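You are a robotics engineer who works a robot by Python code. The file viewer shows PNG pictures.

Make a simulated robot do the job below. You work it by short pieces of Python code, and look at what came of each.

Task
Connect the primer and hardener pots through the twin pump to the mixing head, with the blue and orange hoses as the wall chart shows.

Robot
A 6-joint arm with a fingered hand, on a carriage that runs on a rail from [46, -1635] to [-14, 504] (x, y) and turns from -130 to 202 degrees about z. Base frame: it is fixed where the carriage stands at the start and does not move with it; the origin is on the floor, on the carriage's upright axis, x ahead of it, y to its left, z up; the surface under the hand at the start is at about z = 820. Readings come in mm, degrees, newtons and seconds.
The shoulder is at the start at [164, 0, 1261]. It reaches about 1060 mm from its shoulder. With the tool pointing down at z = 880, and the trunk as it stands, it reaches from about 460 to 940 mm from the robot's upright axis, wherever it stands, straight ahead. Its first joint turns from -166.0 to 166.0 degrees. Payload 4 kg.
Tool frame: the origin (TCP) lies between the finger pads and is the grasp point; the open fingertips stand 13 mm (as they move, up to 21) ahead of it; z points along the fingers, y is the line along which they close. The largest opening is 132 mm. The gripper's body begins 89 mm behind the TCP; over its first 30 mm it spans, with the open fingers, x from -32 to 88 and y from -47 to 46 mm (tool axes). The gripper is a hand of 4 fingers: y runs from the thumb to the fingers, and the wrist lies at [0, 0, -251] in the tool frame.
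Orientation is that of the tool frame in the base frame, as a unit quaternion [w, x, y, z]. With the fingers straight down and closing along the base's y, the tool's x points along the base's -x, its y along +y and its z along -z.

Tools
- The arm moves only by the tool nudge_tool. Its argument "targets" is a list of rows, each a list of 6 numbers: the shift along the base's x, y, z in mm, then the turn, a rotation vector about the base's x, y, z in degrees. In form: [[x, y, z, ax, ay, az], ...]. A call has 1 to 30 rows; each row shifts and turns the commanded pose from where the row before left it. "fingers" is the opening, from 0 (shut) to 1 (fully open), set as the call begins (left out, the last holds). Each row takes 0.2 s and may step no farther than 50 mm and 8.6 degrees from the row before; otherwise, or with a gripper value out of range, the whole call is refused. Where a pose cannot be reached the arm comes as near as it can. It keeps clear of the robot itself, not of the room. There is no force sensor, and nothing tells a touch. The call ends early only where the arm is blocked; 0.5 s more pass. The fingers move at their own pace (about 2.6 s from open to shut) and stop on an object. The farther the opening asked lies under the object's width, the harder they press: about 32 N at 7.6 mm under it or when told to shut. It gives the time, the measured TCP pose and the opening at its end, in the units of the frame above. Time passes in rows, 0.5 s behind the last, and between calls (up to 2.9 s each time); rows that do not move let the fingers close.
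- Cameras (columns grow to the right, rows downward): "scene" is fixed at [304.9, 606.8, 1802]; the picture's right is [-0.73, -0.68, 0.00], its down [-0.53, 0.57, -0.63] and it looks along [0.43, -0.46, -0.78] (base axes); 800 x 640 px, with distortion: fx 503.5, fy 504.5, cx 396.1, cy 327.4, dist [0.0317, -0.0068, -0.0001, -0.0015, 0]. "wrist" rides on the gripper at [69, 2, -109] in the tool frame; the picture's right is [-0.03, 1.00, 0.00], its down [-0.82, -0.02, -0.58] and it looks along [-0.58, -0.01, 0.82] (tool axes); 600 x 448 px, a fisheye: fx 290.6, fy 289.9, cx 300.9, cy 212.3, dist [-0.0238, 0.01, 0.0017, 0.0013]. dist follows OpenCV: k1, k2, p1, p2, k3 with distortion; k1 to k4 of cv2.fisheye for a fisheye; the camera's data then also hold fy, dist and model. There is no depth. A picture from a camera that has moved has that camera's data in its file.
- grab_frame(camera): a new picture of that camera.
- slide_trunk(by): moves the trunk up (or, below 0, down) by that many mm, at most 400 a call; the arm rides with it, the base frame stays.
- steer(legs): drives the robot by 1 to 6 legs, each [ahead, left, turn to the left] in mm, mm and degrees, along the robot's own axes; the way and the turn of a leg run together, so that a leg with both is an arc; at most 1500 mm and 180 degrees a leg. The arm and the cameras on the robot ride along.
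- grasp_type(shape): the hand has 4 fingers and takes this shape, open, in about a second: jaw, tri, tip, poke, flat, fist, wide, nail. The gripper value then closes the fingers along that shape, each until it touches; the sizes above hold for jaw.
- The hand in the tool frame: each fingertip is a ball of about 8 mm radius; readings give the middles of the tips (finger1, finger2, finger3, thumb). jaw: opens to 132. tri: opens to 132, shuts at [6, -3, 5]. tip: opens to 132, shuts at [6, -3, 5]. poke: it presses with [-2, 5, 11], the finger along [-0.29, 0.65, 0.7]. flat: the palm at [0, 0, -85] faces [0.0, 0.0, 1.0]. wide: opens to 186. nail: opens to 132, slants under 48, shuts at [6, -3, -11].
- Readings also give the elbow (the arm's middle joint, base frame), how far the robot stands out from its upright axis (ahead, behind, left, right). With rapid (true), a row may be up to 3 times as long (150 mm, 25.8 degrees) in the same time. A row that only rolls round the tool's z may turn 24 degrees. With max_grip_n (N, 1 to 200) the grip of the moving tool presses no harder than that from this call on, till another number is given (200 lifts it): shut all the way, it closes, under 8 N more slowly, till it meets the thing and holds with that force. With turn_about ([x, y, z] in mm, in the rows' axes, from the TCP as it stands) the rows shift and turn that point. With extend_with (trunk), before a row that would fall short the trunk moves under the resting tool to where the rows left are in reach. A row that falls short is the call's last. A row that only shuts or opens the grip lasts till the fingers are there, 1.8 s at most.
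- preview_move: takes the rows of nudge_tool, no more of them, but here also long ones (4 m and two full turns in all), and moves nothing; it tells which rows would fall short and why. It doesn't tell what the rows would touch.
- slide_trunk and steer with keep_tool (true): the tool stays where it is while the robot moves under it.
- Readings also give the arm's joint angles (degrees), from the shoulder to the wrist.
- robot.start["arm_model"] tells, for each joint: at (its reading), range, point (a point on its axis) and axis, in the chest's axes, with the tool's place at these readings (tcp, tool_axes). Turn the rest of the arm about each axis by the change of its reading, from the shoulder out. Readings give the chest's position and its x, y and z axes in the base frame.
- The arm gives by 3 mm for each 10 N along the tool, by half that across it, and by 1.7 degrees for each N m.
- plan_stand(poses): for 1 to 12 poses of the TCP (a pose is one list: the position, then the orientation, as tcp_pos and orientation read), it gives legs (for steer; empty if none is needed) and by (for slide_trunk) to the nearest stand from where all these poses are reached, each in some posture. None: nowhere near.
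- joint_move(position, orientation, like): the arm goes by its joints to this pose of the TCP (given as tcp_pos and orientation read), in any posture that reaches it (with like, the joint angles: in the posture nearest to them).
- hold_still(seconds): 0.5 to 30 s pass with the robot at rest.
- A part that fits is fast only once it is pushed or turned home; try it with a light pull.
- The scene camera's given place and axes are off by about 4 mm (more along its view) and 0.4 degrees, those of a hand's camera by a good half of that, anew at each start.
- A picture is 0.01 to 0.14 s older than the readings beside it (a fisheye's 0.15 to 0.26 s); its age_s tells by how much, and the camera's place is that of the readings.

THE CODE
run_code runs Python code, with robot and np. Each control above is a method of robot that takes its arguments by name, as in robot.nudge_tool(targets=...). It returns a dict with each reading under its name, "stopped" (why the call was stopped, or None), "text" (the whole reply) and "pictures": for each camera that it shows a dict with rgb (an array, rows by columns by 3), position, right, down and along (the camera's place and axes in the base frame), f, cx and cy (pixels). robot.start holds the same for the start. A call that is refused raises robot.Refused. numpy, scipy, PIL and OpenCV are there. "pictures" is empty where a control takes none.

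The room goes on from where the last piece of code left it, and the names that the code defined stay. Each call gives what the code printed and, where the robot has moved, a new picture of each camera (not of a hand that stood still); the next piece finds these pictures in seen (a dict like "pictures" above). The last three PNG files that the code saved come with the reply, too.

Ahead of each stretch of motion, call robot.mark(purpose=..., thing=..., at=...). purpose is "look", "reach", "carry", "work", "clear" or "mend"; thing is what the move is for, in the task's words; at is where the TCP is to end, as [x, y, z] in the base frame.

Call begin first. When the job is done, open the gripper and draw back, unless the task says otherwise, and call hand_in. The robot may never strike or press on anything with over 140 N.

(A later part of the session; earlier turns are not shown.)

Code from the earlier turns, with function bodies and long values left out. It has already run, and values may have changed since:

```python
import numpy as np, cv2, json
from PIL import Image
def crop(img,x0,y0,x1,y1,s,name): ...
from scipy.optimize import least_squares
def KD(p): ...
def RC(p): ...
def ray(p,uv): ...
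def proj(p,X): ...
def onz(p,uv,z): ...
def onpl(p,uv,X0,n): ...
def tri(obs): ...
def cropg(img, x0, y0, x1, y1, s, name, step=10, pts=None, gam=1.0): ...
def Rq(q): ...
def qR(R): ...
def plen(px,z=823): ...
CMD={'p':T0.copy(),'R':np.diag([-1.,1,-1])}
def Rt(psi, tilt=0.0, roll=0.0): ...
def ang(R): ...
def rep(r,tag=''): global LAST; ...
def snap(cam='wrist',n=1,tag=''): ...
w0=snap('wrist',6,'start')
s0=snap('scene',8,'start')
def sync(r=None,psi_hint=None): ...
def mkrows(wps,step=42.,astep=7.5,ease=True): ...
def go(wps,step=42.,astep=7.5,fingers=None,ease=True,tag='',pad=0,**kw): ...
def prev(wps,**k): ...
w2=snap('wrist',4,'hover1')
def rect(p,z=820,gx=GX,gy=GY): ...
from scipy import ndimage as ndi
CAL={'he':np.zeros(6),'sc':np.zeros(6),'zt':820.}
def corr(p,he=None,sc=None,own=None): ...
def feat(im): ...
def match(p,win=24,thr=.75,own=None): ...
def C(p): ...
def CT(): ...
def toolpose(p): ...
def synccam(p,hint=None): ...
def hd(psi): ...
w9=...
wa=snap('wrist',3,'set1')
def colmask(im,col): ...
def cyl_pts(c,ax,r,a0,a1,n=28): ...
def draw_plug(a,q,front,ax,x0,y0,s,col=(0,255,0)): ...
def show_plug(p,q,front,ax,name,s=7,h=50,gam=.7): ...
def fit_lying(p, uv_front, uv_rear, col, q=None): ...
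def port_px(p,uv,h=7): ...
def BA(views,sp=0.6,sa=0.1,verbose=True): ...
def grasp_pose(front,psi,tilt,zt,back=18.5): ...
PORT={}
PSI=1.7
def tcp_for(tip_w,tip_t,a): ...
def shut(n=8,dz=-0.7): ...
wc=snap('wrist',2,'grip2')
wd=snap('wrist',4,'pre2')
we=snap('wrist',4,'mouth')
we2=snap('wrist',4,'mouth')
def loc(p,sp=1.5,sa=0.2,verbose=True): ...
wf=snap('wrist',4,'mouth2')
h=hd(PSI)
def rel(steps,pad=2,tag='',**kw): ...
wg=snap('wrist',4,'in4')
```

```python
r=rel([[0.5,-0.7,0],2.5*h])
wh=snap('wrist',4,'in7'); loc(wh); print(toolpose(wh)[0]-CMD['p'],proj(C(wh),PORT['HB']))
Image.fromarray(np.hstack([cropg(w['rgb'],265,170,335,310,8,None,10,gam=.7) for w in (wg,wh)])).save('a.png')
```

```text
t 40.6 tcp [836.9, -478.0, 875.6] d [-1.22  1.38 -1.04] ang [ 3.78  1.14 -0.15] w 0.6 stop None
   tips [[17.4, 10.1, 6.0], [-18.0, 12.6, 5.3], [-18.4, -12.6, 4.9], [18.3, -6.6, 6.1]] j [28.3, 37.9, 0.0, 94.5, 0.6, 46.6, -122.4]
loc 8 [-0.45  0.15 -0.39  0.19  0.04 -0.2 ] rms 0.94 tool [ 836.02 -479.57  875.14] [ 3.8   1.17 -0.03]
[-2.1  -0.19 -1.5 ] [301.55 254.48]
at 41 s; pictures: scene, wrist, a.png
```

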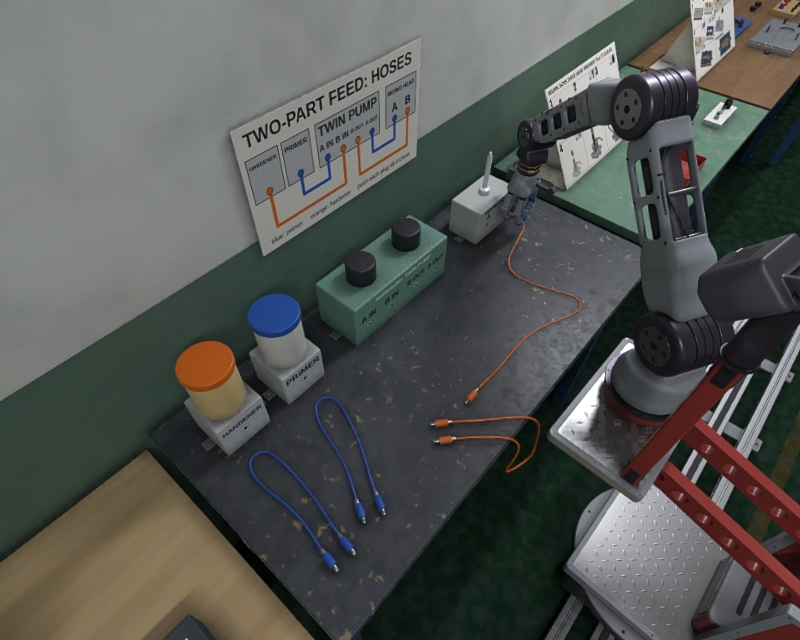

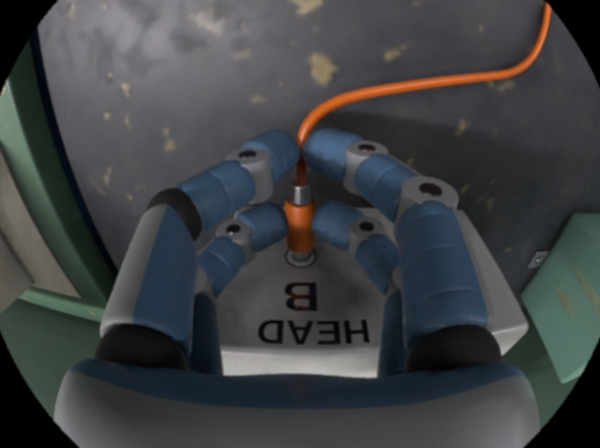

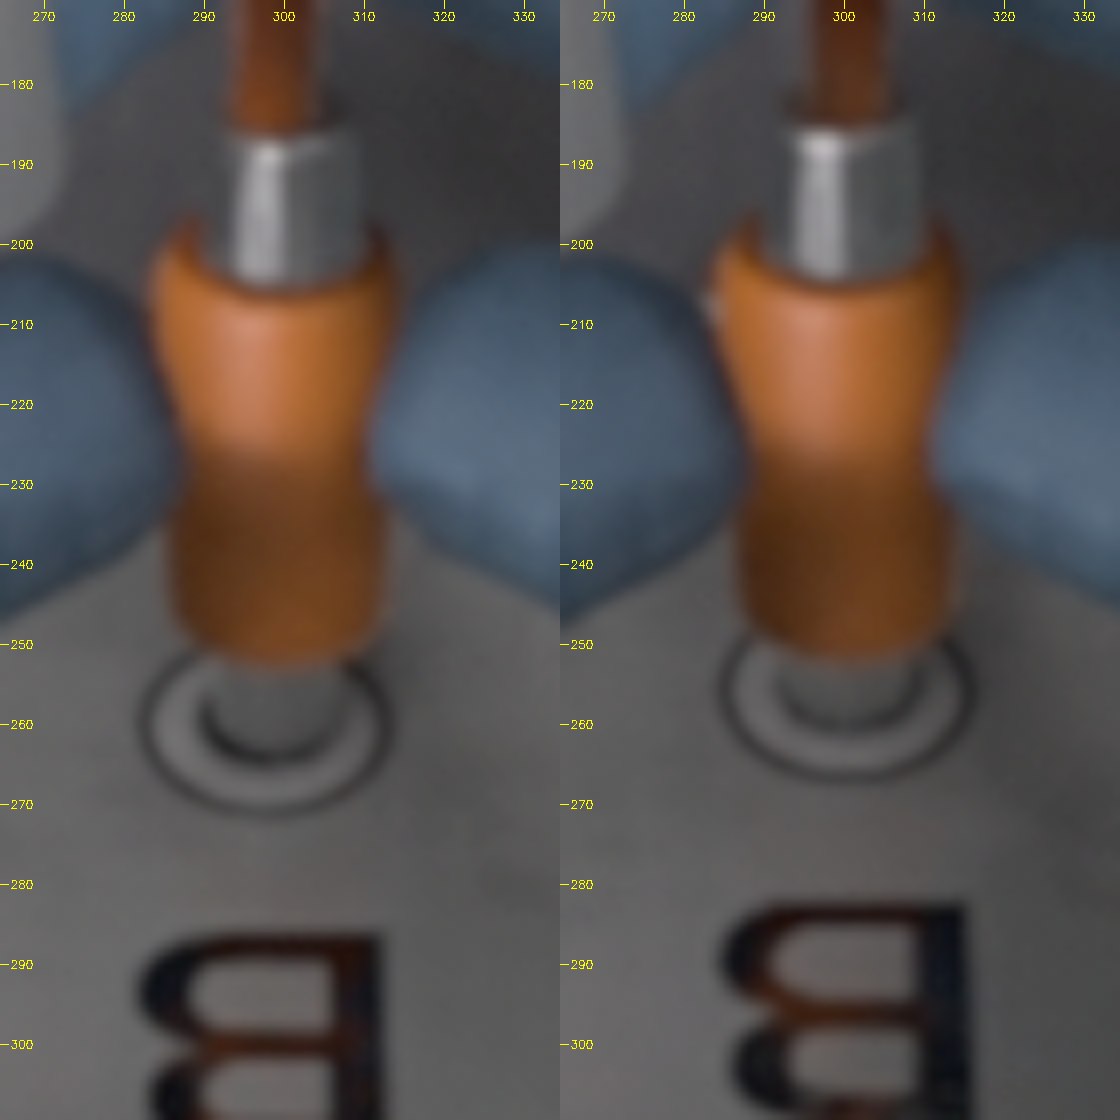

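```python
robot.mark(purpose='work',thing='orange hose plug into mixing head B',at=[846,-479,875])
r=rel([2.5*h]*4,max_grip_n=25,fingers=0.0)
wi=snap('wrist',4,'home'); loc(wi); print(toolpose(wi)[0]-CMD['p'],proj(C(wi),PORT['HB']))
si=snap('scene',6)
Image.fromarray(np.hstack([cropg(w['rgb'],265,170,335,310,8,None,10,gam=.7) for w in (wh,wi)])).save('a.png')
```

```text
t 41.9 tcp [843.7, -478.2, 876.1] d [-4.42  0.89 -0.54] ang [ 3.9   0.91 -0.15] w 0.0 stop None
   tips [[18.2, 8.1, 6.0], [-17.9, 12.3, 4.3], [-18.2, -10.6, 3.7], [18.3, -6.6, 6.1]] j [28.0, 38.7, 0.0, 92.6, 0.5, 47.9, -122.0]
loc 8 [-3.07 -1.76  0.77  0.07  0.11 -0.11] rms 0.96 tool [ 841.8  -479.98  875.75] [ 4.    0.8  -0.03]
[-6.32 -0.9  -0.9 ] [302.56 246.34]
at 42 s; pictures: scene, wrist, a.png
```

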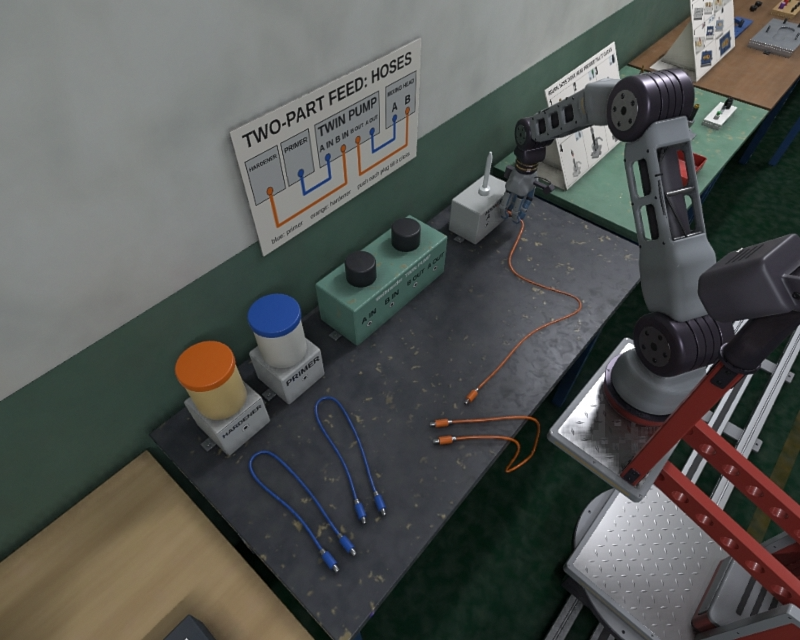

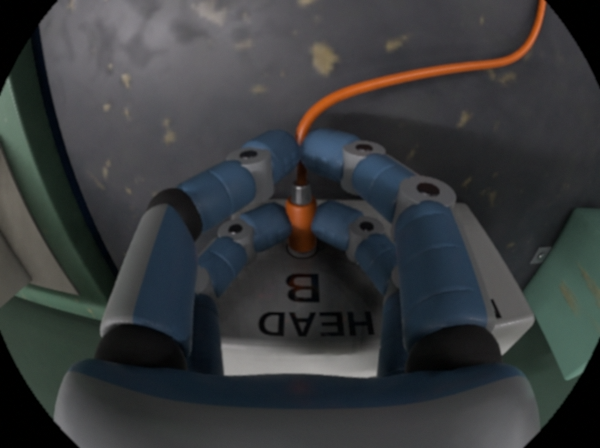

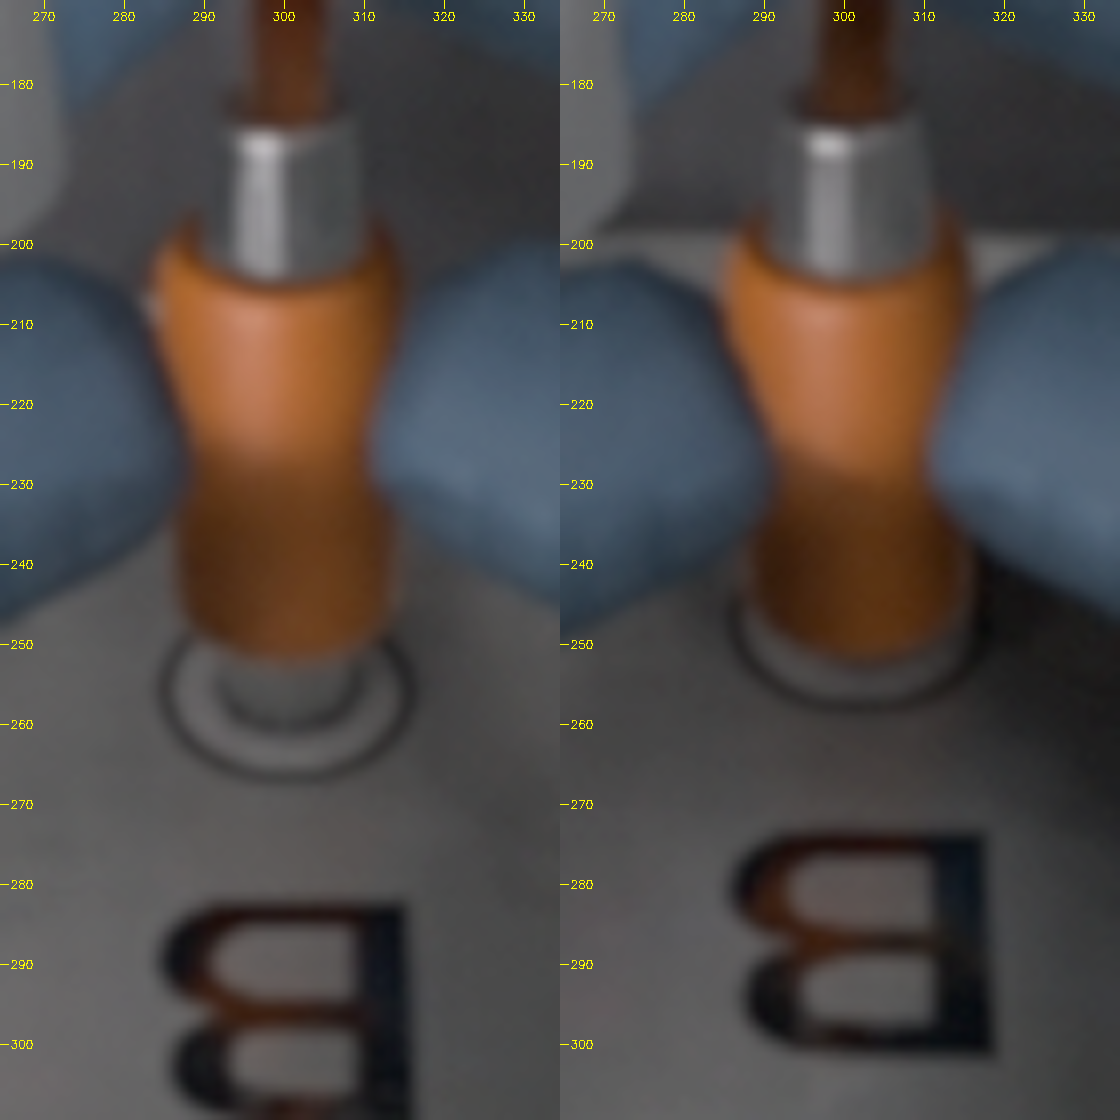

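```python
r=rel([1.5*h+[0,.3,0]]*2)
wj=snap('wrist',4,'home2'); loc(wj); print(toolpose(wj)[0]-CMD['p'],proj(C(wj),PORT['HB']))
Image.fromarray(np.hstack([cropg(w['rgb'],265,170,335,310,8,None,10,gam=.6) for w in (wi,wj)])).save('a.png')
```

```text
t 42.8 tcp [844.8, -478.5, 876.8] d [-6.31 -0.1   0.16] ang [ 3.78  0.92 -0.03] w 0.0 stop None
   tips [[18.2, 8.1, 6.0], [-17.9, 12.3, 4.3], [-18.2, -10.6, 3.7], [18.3, -6.6, 6.1]] j [27.9, 38.9, 0.0, 92.4, 0.5, 47.9, -121.8]
loc 7 [-0.73 -0.32 -0.    0.04  0.06 -0.08] rms 0.47 tool [ 844.84 -479.45  875.64] [ 3.9   0.85 -0.03]
[-6.27 -1.06 -1.01] [301.92 242.14]
at 43 s; pictures: scene, wrist, a.png
```

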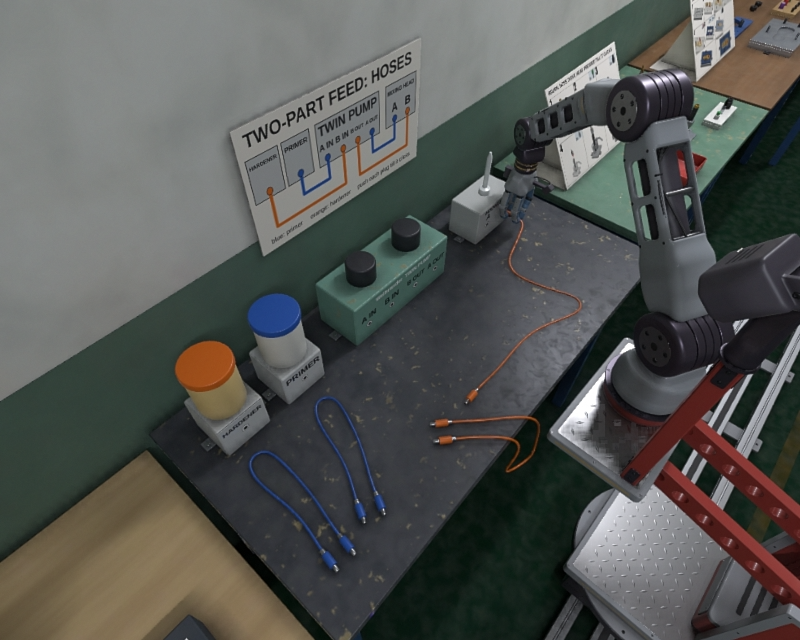

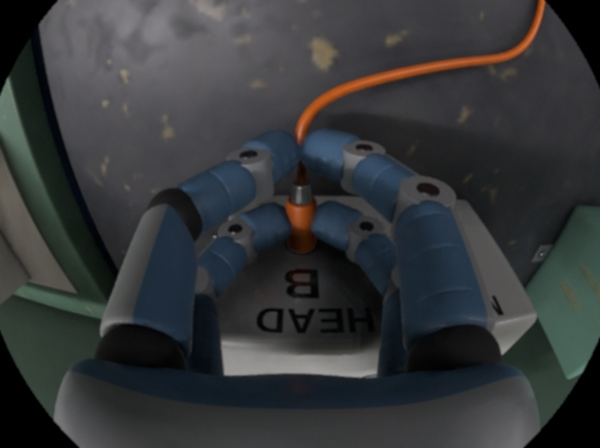

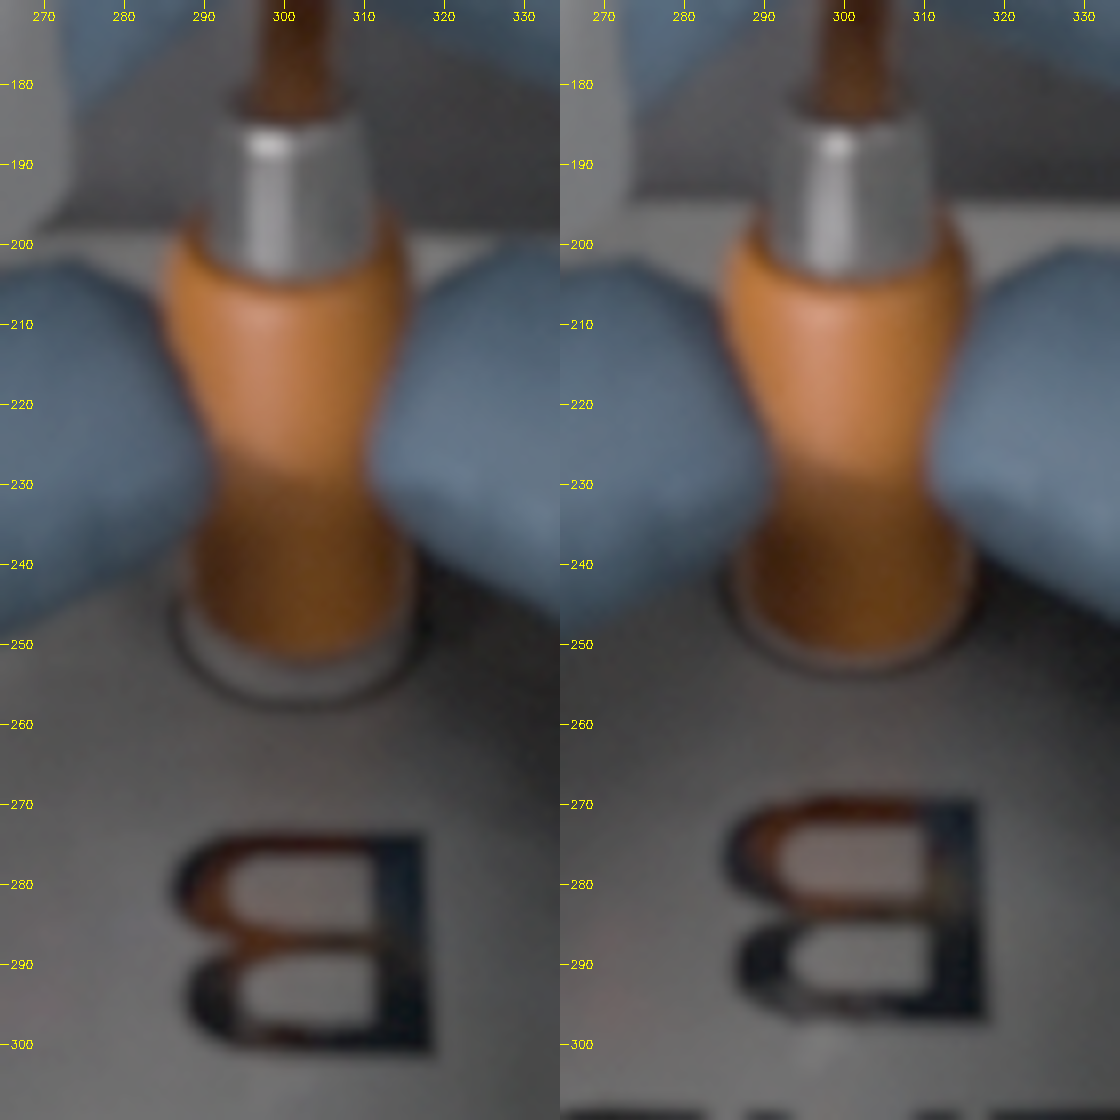

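```python
r=rel([-4*h,-3*h,-1*h],pad=3,max_grip_n=10,fingers=0.0)
wk=snap('wrist',4,'pull'); loc(wk); print(toolpose(wk)[0]-CMD['p'],proj(C(wk),PORT['HB']))
Image.fromarray(np.hstack([cropg(w['rgb'],265,170,335,310,8,None,10,gam=.6) for w in (wj,wk)])).save('a.png')
```

```text
t 44.4 tcp [845.1, -478.0, 876.8] d [1.98 0.64 0.16] ang [ 3.78  1.49 -0.16] w 0.0 stop None
   tips [[17.8, 9.1, 5.7], [-17.9, 12.3, 4.3], [-18.1, -12.6, 4.6], [18.3, -6.6, 6.1]] j [27.9, 38.3, 0.0, 93.4, 0.6, 47.0, -121.8]
loc 8 [ 0.01  0.26  0.07  0.08  0.02 -0.03] rms 0.53 tool [ 843.56 -478.47  876.48] [ 3.81  1.46 -0.22]
[ 0.44  0.17 -0.17] [300.08 242.29]
at 44 s; pictures: scene, wrist, a.png
```

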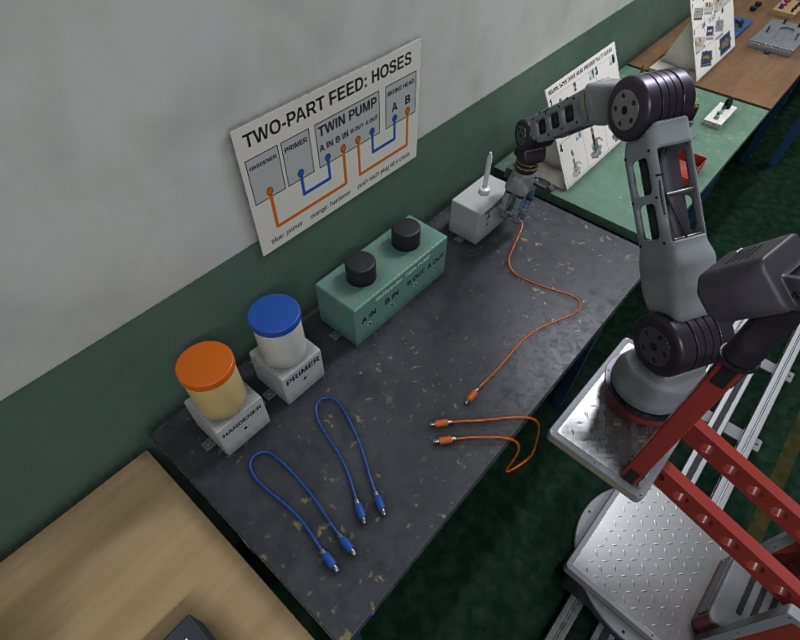

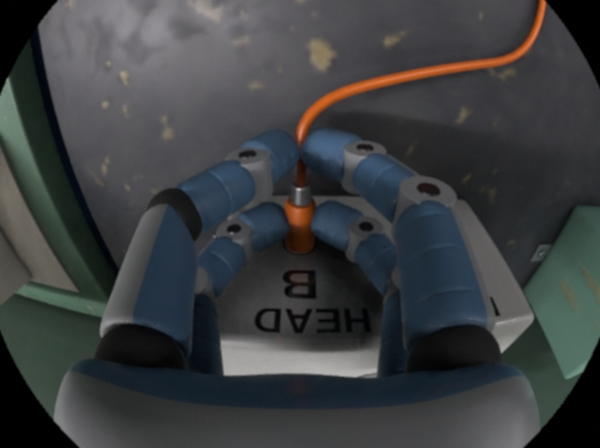

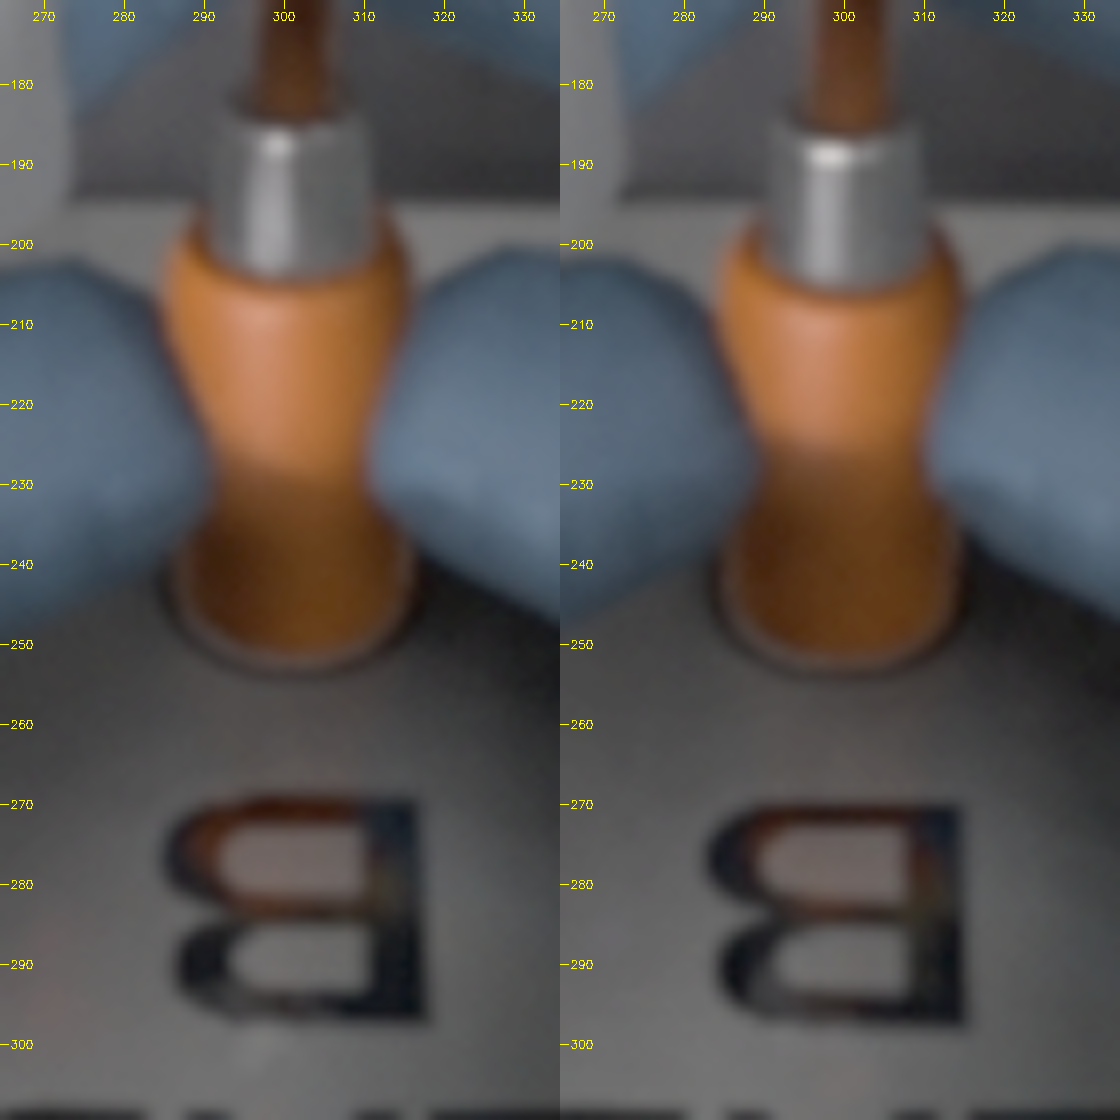

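```python
RR=8.3
def ring(p,uv,dist=None,occl=None,R=None,show=False):
    # 3-D centre of a port's dark outer ring, in the tool frame
    ct=CT(); Rw=toolpose(p)[1] if R is None else R
    e1=Rw.T@np.cross([0,0,1.],hd(PSI)); e2=Rw.T@np.array([0,0,1.])
    g=p['rgb'].astype(np.float32).mean(2); d=ray(ct,uv)
    th=np.linspace(0,2*np.pi,72,endpoint=False); E=np.cos(th)[:,None]*e1+np.sin(th)[:,None]*e2
    def samp(c,rs):
        U=proj(ct,(c+rs[None,:,None]*E[:,None,:]).reshape(-1,3)); return ndi.map_coordinates(g,[U[:,1],U[:,0]],order=3,mode='nearest').reshape(len(th),-1),U.reshape(len(th),-1,2)
    if dist is None:
        ds=np.arange(125,260,3.); sc=[]
        for D in ds:
            v,_=samp(ct['position']+d*D,np.array([RR-1.3,RR,RR+1.3])); sc.append(np.mean(np.clip(np.minimum(v[:,0],v[:,2])-v[:,1],-5,30)))
        dist=ds[np.argmax(sc)]
    c=ct['position']+d*dist
    for it in range(4):
        rs=RR+np.linspace(-1.6,1.6,33); v,U=samp(c,rs); obs=[];use=[]
        for k in range(len(th)):
            y=v[k]-np.linspace(v[k,0],v[k,-1],33); i=y.argmin()
            if i<5 or i>27 or -y[i]<.08*v[k].mean() : continue
            w=np.maximum(-y+.5*y[i],0); rr=(w*rs).sum()/w.sum(); u=proj(ct,c+rr*E[k])
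            if occl is not None and occl(u): continue
            obs.append(u); use.append(k)
        D=ray(ct,np.array(obs)); n=np.cross(e1,e2)
        def res(c_):
            X=ct['position']+D*(((c_-ct['position'])@n)/(D@n))[:,None]; return np.linalg.norm(X-c_,axis=1)-RR
        s=least_squares(res,c,loss='cauchy',f_scale=.08); c=s.x
    return c,len(use),np.median(np.abs(s.fun))
oc=lambda u: u[1]<254 and abs(u[0]-300)<13
for p,uv,o in [(w9,(299.5,296),None),(wa,(300.5,341),None),(wc,(351,359),None),(wd,(302,280.6),None),(we,(299.4,262),oc),(wf,(299.3,255.1),oc),(wg,(297.5,260.1),oc),(wh,(300.4,255.8),oc),(wi,(302,246.7),None),(wk,(300,242.3),None)]:
    if 'own' not in p: loc(p,verbose=False)
    try:
        c,n,e=ring(p,uv,None if p not in(wi,wk) else 155,o) if False else ring(p,uv,155 if p['tag'] in('home','pull') else None,o)
        T,R=toolpose(p); print(p['tag'],c,proj(CT(),c),n,round(e,3),'world',T+R@c,'dist',np.linalg.norm(c-CT()['position']).round(1))
    except Exception as ex: print(p['tag'],ex)
```

```text
preHB [-91.85  -2.12  14.95] [299.48 296.34] 72 0.024 world [ 878.35 -476.51  871.1 ] dist 202.4
set1 [-95.8   -1.49 -18.71] [300.39 341.04] 72 0.017 world [ 878.58 -476.25  870.88] dist 187.0
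grip2 [-86.54  27.39 -37.67] [350.78 359.49] 72 0.027 world [ 878.59 -477.07  871.11] dist 171.8
pre2 [-62.46   0.16   3.89] [301.77 280.7 ] 72 0.044 world [ 878.6  -476.51  870.67] dist 172.6
mouth [-51.98  -1.01   9.25] [299.31 262.  ] 56 0.045 world [ 878.88 -476.33  870.33] dist 168.6
mouth2 [-48.59  -0.98  11.41] [299.21 255.24] 45 0.026 world [ 879.91 -476.79  869.6 ] dist 167.7
in4 [-45.86  -1.68   4.86] [297.71 259.9 ] 51 0.023 world [ 878.84 -477.02  871.16] dist 161.2
in7 [-42.9   -0.11   5.16] [300.41 255.65] 48 0.025 world [ 878.93 -476.83  870.86] dist 159.3
home [-36.63   0.84   5.36] [301.86 246.95] 51 0.066 world [ 878.35 -476.59  870.9 ] dist 155.1
pull [-31.58  -0.33   3.03] [299.35 242.81] 51 0.088 world [ 875.15 -476.71  874.26] dist 150.0
at 44 s; pictures: none, as the robot has not moved
```

```python
PORT['HB']=np.array([878.6,-476.6,870.9])
sk=snap('scene',6)
f,psi=fit_lying(sk,(468,399),(475,391),'o',q=corr(sk)); print(f,psi)
show_plug(sk,corr(sk),f,hd(psi),'a.png',12,25)
robot.mark(purpose='clear',thing='orange hose plug in mixing head B',at=[825,-478,930])
r=rel([1*h],pad=1,fingers=0.2)
r=rel([[0,0,0]],pad=0)
g=grasp_pose(f,psi,-1,CAL['zt']-.5); print(g)
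robot.mark(purpose='reach',thing='orange hose, second plug',at=[round(v) for v in g])
p0=CMD['p'].copy()
r=go([(p0+[-8,0,28],[3,0,0]),(p0+[-45,30,75],[10,0,0]),([690,-200,975],[50,0,0]),(g+[8,-25,75],[psi-5,-1,0]),(g+[0,0,36],[psi,-1,0])],step=40,pad=3)
wl=snap('wrist',4,'hover o4'); loc(wl); sl=snap('scene',6)
cropg(wl['rgb'],200,80,400,300,5,'b.png',20,gam=.7)
cropg(sl['rgb'],470,180,550,260,12,'c.png',10,gam=.7);
```

```text
[574.21  66.95 828.79] 93.55581745351384
 t 45.6 tcp [842.3, -478.7, 876.7] d [-1.82 -0.09  0.06] ang [ 3.78  1.37 -0.05] w 28.2 stop None
   tips [[18.3, 22.0, 5.1], [-18.3, 21.7, 5.3], [-18.7, -21.2, 5.4], [17.6, -20.9, 5.9]] j [28.0, 38.2, 0.0, 93.5, 0.6, 47.1, -121.9]
 t 45.9 tcp [842.4, -478.7, 876.7] d [-1.72 -0.09  0.06] ang [ 3.78  1.37 -0.05] w 28.3 stop None
   tips [[18.3, 22.0, 5.1], [-18.3, 21.7, 5.3], [-18.7, -21.2, 5.4], [17.6, -20.9, 5.9]] j [28.0, 38.3, 0.0, 93.5, 0.6, 47.1, -121.9]
[576.47  30.61 834.2 ]
 t 50.2 tcp [571.1, 32.4, 871.2] d [-5.37  1.79  1.  ] ang [93.49 -0.98 -0.13] w 28.3 stop None
   tips [[18.3, 22.0, 5.1], [-17.7, 20.4, 5.8], [-17.1, -21.4, 4.8], [17.6, -20.9, 5.9]] j [-41.0, 15.0, 0.0, 138.0, -1.7, 27.6, -140.7]
loc 21 [-0.07  0.83  0.91  0.01  0.02 -0.1 ] rms 0.72 tool [571.56  31.92 871.7 ] [93.48 -0.93 -0.01]
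at 50 s; pictures: scene, wrist, a.png, b.png, c.png
```

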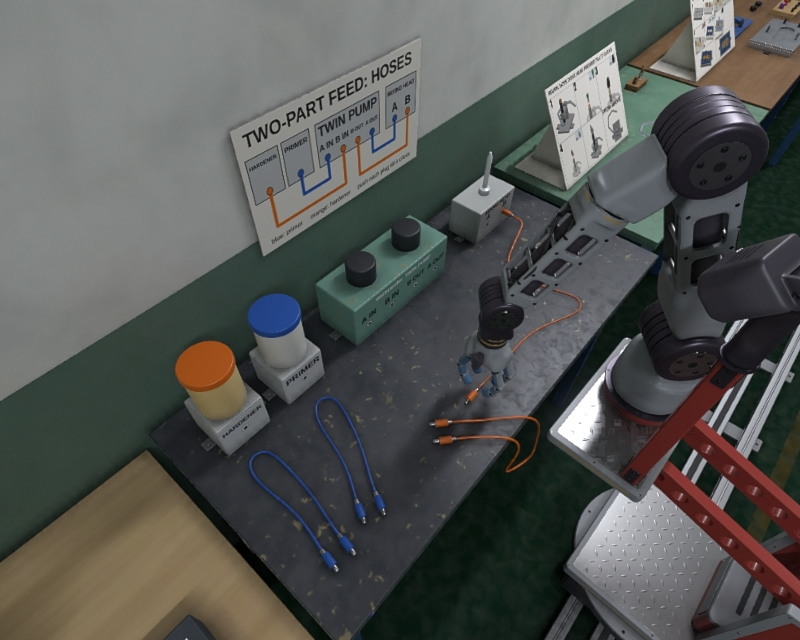

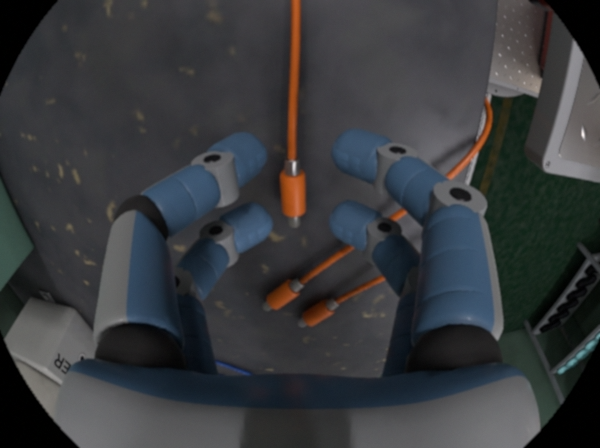

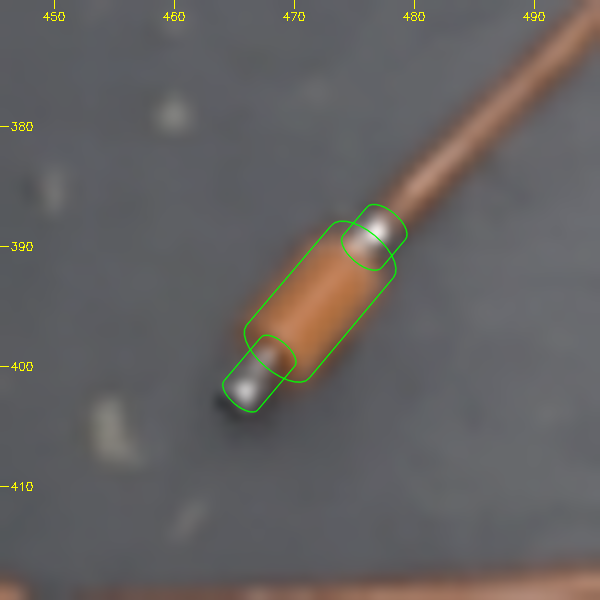

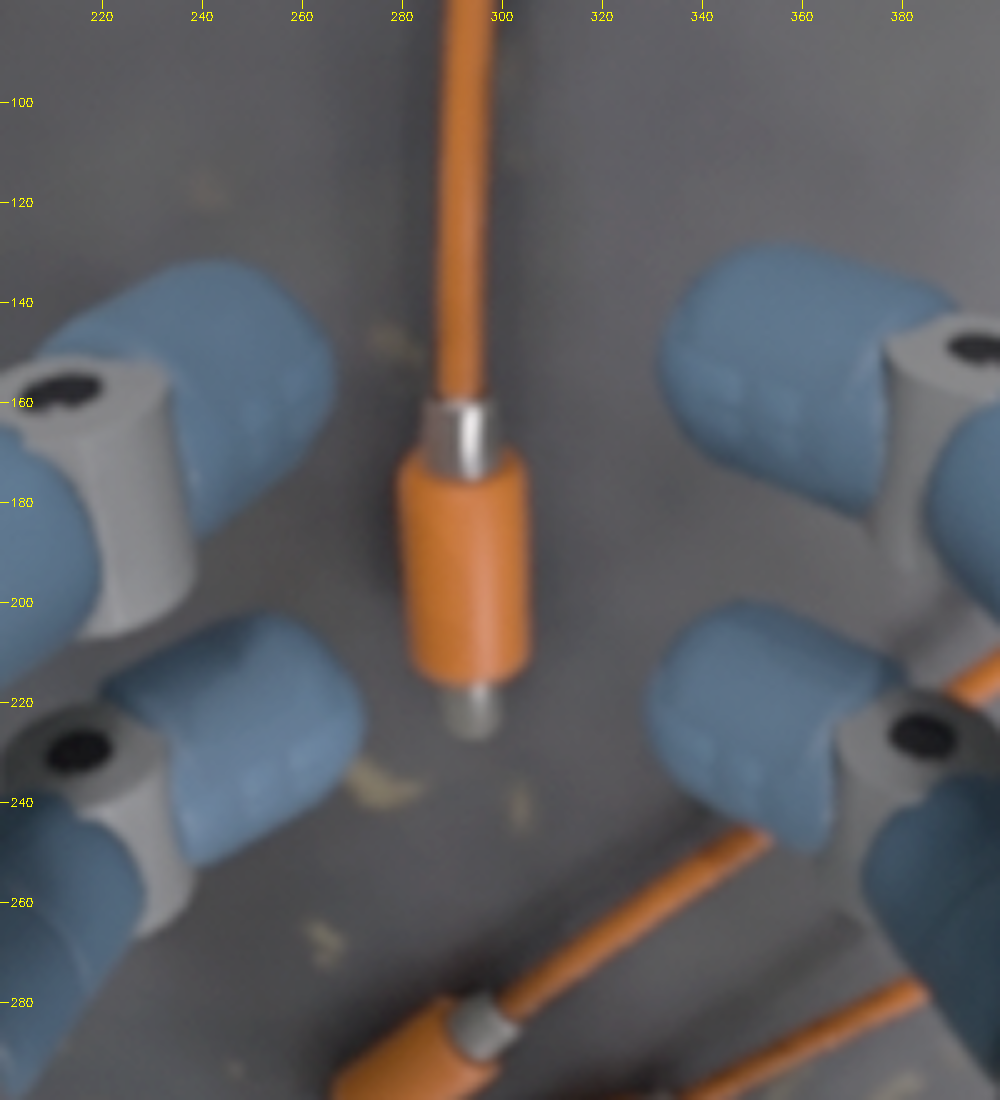

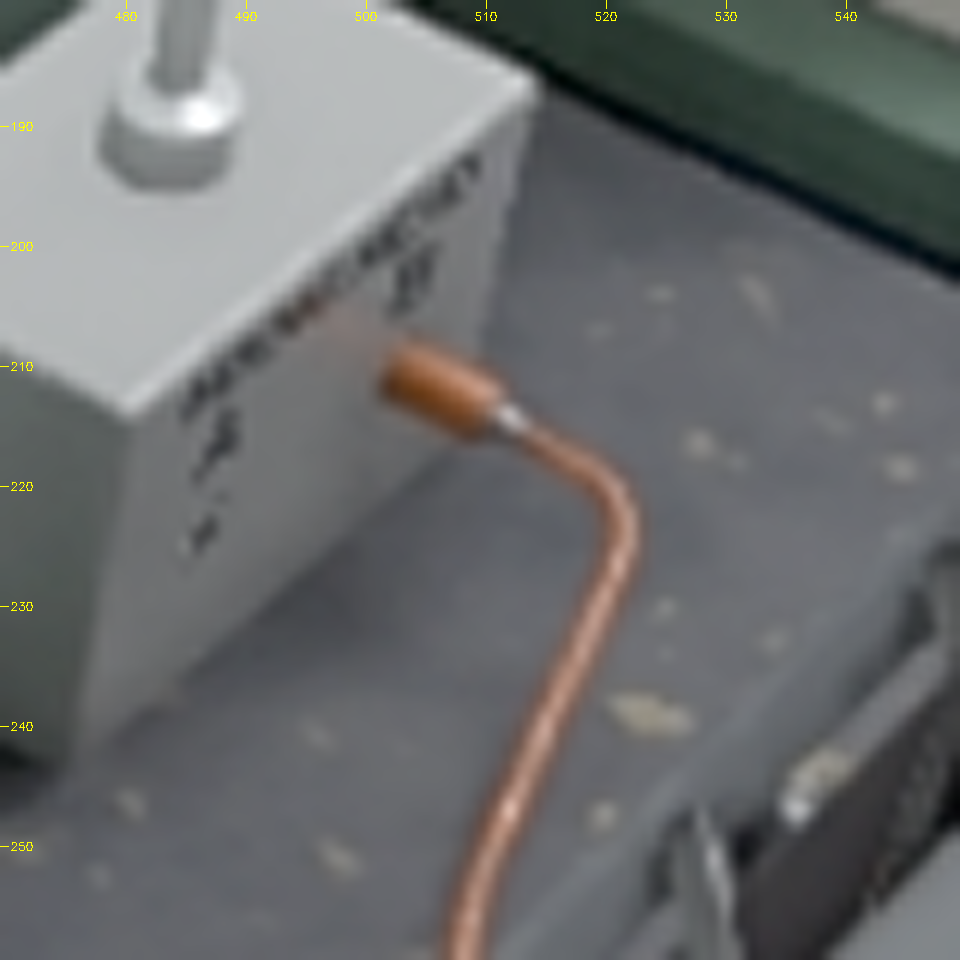

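```python
SP=dict(hard=(245.2,427),prim=(304.7,377.3),AIN=(369,323),BIN=(391.5,304),BOUT=(415,284.3),AOUT=(434.7,267.9),HA=(486.5,224),HB=(502.5,210.2))
EST={}
for n,uv in SP.items():
    u=port_px(s0,uv,3); EST[n]=onz(corr(s0),u,870.9); print(n,u,EST[n],onpl(corr(s0),u,PORT['HB'],hd(PSI)))
for n,uv in dict(BOUT=(435,183.8),AOUT=(398.5,184.3),HA=(276.3,189.2),HB=(235.3,190.8)).items(): print(n,onz(C(w0),port_px(w0,uv,3),870.9))
for n,uv in dict(BIN=(15,122),AIN=(49,195.5)).items(): print(n,onz(C(w2),port_px(w2,uv,7),870.9))
def pick(w,uvf,uvr,col,back=19.0):
    f,psi=fit_lying(w,uvf,uvr,col); synccam(w); psi+=360*np.round((CMD['a'][0]-psi)/360); print('plug',f,psi)
    g=grasp_pose(f,psi,-1,CAL['zt']-.8,back); a=[psi,-1,0]
    go([(g+[0,0,17],a),(g+[0,0,4],a),(g,a)],step=10,pad=2,tag='down')
    v=snap('wrist',3,'at'); loc(v)
    fb,pb=fit_lying(v,(300,243),(299,205),col); T,R=toolpose(v); ft=R.T@(fb-T); print('in tool',ft,(pb-ang(R)[0]+180)%360-180)
    return v,ft,fb,pb
v,ft,fb,pb=pick(wl,(294,210),(292.3,174),'o')
ok=abs(ft[1])<2.5 and -39.5<ft[0]<-34.5 and ft[2]<6.6
if ok:
    r=shut(8,-0.5)
v2=snap('wrist',3,'grip')
Image.fromarray(np.hstack([show_plug(v,C(v),fb,hd(pb),None,5,60),cropg(v2['rgb'],240,165,360,285,5,None,10,gam=.7)])).save('a.png')
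```

```text
hard [245.21 427.2 ] [851.37 452.06 870.9 ] [851.04 452.15 871.47]
prim [304.6  377.34] [855.87 292.52 870.9 ] [855.77 292.57 871.07]
AIN [369.24 323.05] [861.51  88.02 870.9 ] [861.85  87.7  870.33]
BIN [391.66 303.98] [864.21   7.57 870.9 ] [864.23   7.56 870.87]
BOUT [415.18 284.46] [866.07 -81.27 870.9 ] [866.9  -82.28 869.54]
AOUT [434.77 267.62] [ 869.11 -161.65  870.9 ] [ 869.26 -161.86  870.65]
HA [486.61 223.94] [ 875.65 -396.16  870.9 ] [ 876.24 -397.21  869.94]
HB [502.61 210.25] [ 878.43 -477.33  870.9 ] [ 878.63 -477.72  870.57]
BOUT [865.88 -82.15 870.9 ]
AOUT [ 868.44 -161.4   870.9 ]
HA [ 875.82 -396.92  870.9 ]
HB [ 877.22 -475.91  870.9 ]
BIN [865.7    8.43 870.9 ]
AIN [863.49  88.86 870.9 ]
plug [573.86  70.41 828.79] 92.99704882296996
down t 51.9 tcp [580.2, 35.4, 834.2] d [4.41 1.85 0.3 ] ang [92.92 -0.89 -0.06] w 28.3 stop None
   tips [[18.3, 22.0, 5.1], [-17.7, 20.4, 5.8], [-17.1, -21.4, 4.8], [17.6, -20.9, 5.9]] j [-40.3, 21.0, 0.0, 137.9, -1.8, 21.7, -140.8]
loc 17 [-0.03  0.1   0.09 -0.07 -0.08  0.03] rms 0.81 tool [579.92  33.18 833.93] [93.14 -0.9  -0.03]
in tool [-37.08   4.06   4.56] -0.14746358367949597
at 52 s; pictures: scene, wrist, a.png
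```

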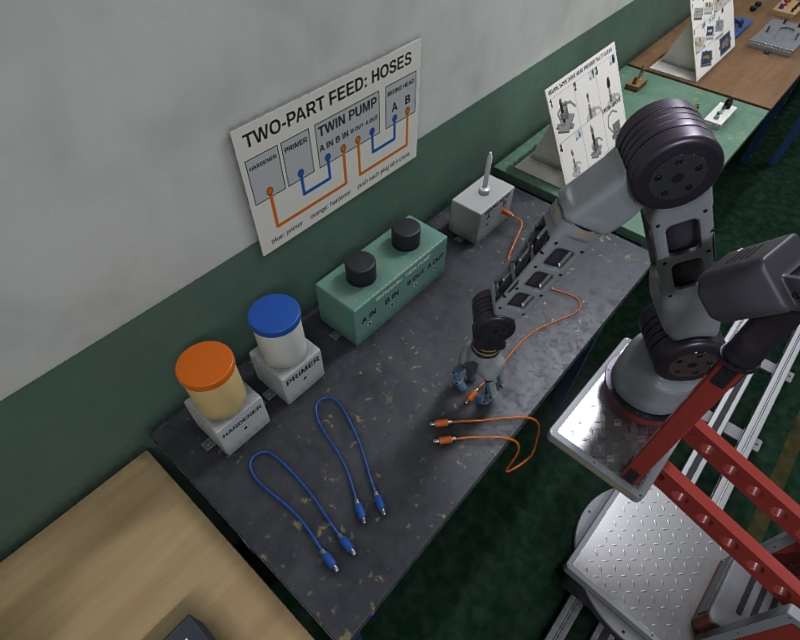

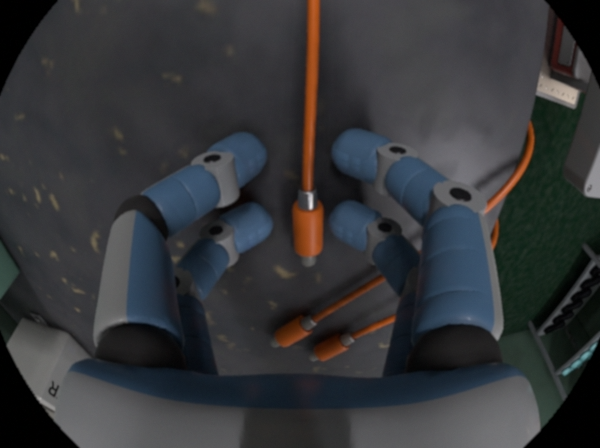

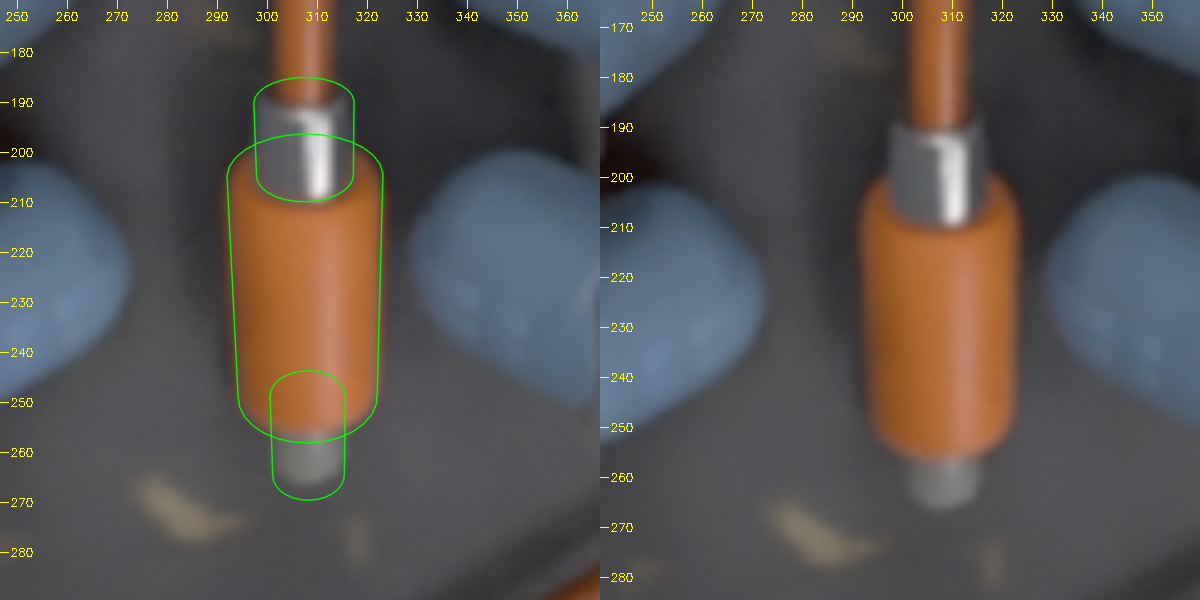

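```python
T,R=toolpose(v); d=R@np.array([0,ft[1]*.75,0])
r=rel([d*.6+[0,0,.6],d*.4+[0,0,-.3]],pad=2)
v=snap('wrist',3,'at'); loc(v); fb,pb=fit_lying(v,(302,243),(301,205),'o'); T,R=toolpose(v); ft=R.T@(fb-T); print(ft)
if abs(ft[1])<2.5: r=shut(8,-0.6)
v2=snap('wrist',3,'grip'); loc(v2)
Image.fromarray(np.hstack([cropg(w['rgb'],260,140,340,280,7,None,10,gam=.7) for w in (v,v2)])).save('a.png')
```

```text
t 53.2 tcp [576.5, 34.7, 834.1] d [ 3.75  1.31 -0.1 ] ang [92.92 -0.74 -0.39] w 27.2 stop None
   tips [[18.3, 22.0, 5.1], [-18.4, 20.2, 4.9], [-18.2, -22.1, 4.7], [17.6, -20.9, 5.9]] j [-40.5, 20.7, 0.0, 138.3, -1.9, 21.2, -140.3]
loc 16 [ 0.33 -0.56  0.77 -0.03 -0.14  0.01] rms 0.65 tool [577.94  33.51 834.33] [92.97 -0.71 -0.38]
[-36.7    2.48   5.07]
shut t 54.9 tcp [577.6, 34.7, 835.1] d [4.85 1.31 1.5 ] ang [92.92 -0.98 -0.14] w 0.6 stop None
   tips [[18.2, 11.6, 6.0], [-17.6, 16.2, 6.0], [-18.6, -15.4, 5.7], [17.8, -6.9, 6.7]] j [-40.6, 20.6, 0.0, 138.2, -2.6, 21.6, -139.6]
shut t 55.3 tcp [577.4, 34.7, 834.6] d [4.65 1.31 1.  ] ang [92.92 -1.06 -0.22] w 1.0 stop None
   tips [[18.2, 11.6, 6.0], [-19.0, 13.4, 4.7], [-17.4, -13.0, 4.9], [18.3, -6.0, 5.9]] j [-40.7, 20.7, 0.0, 138.3, -2.7, 21.5, -139.5]
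loc 15 [-0.51 -0.43 -0.47 -0.07 -0.13  0.06] rms 0.46 tool [577.64  32.82 834.55] [93.06 -1.08 -0.33]
at 55 s; pictures: scene, wrist, a.png
```

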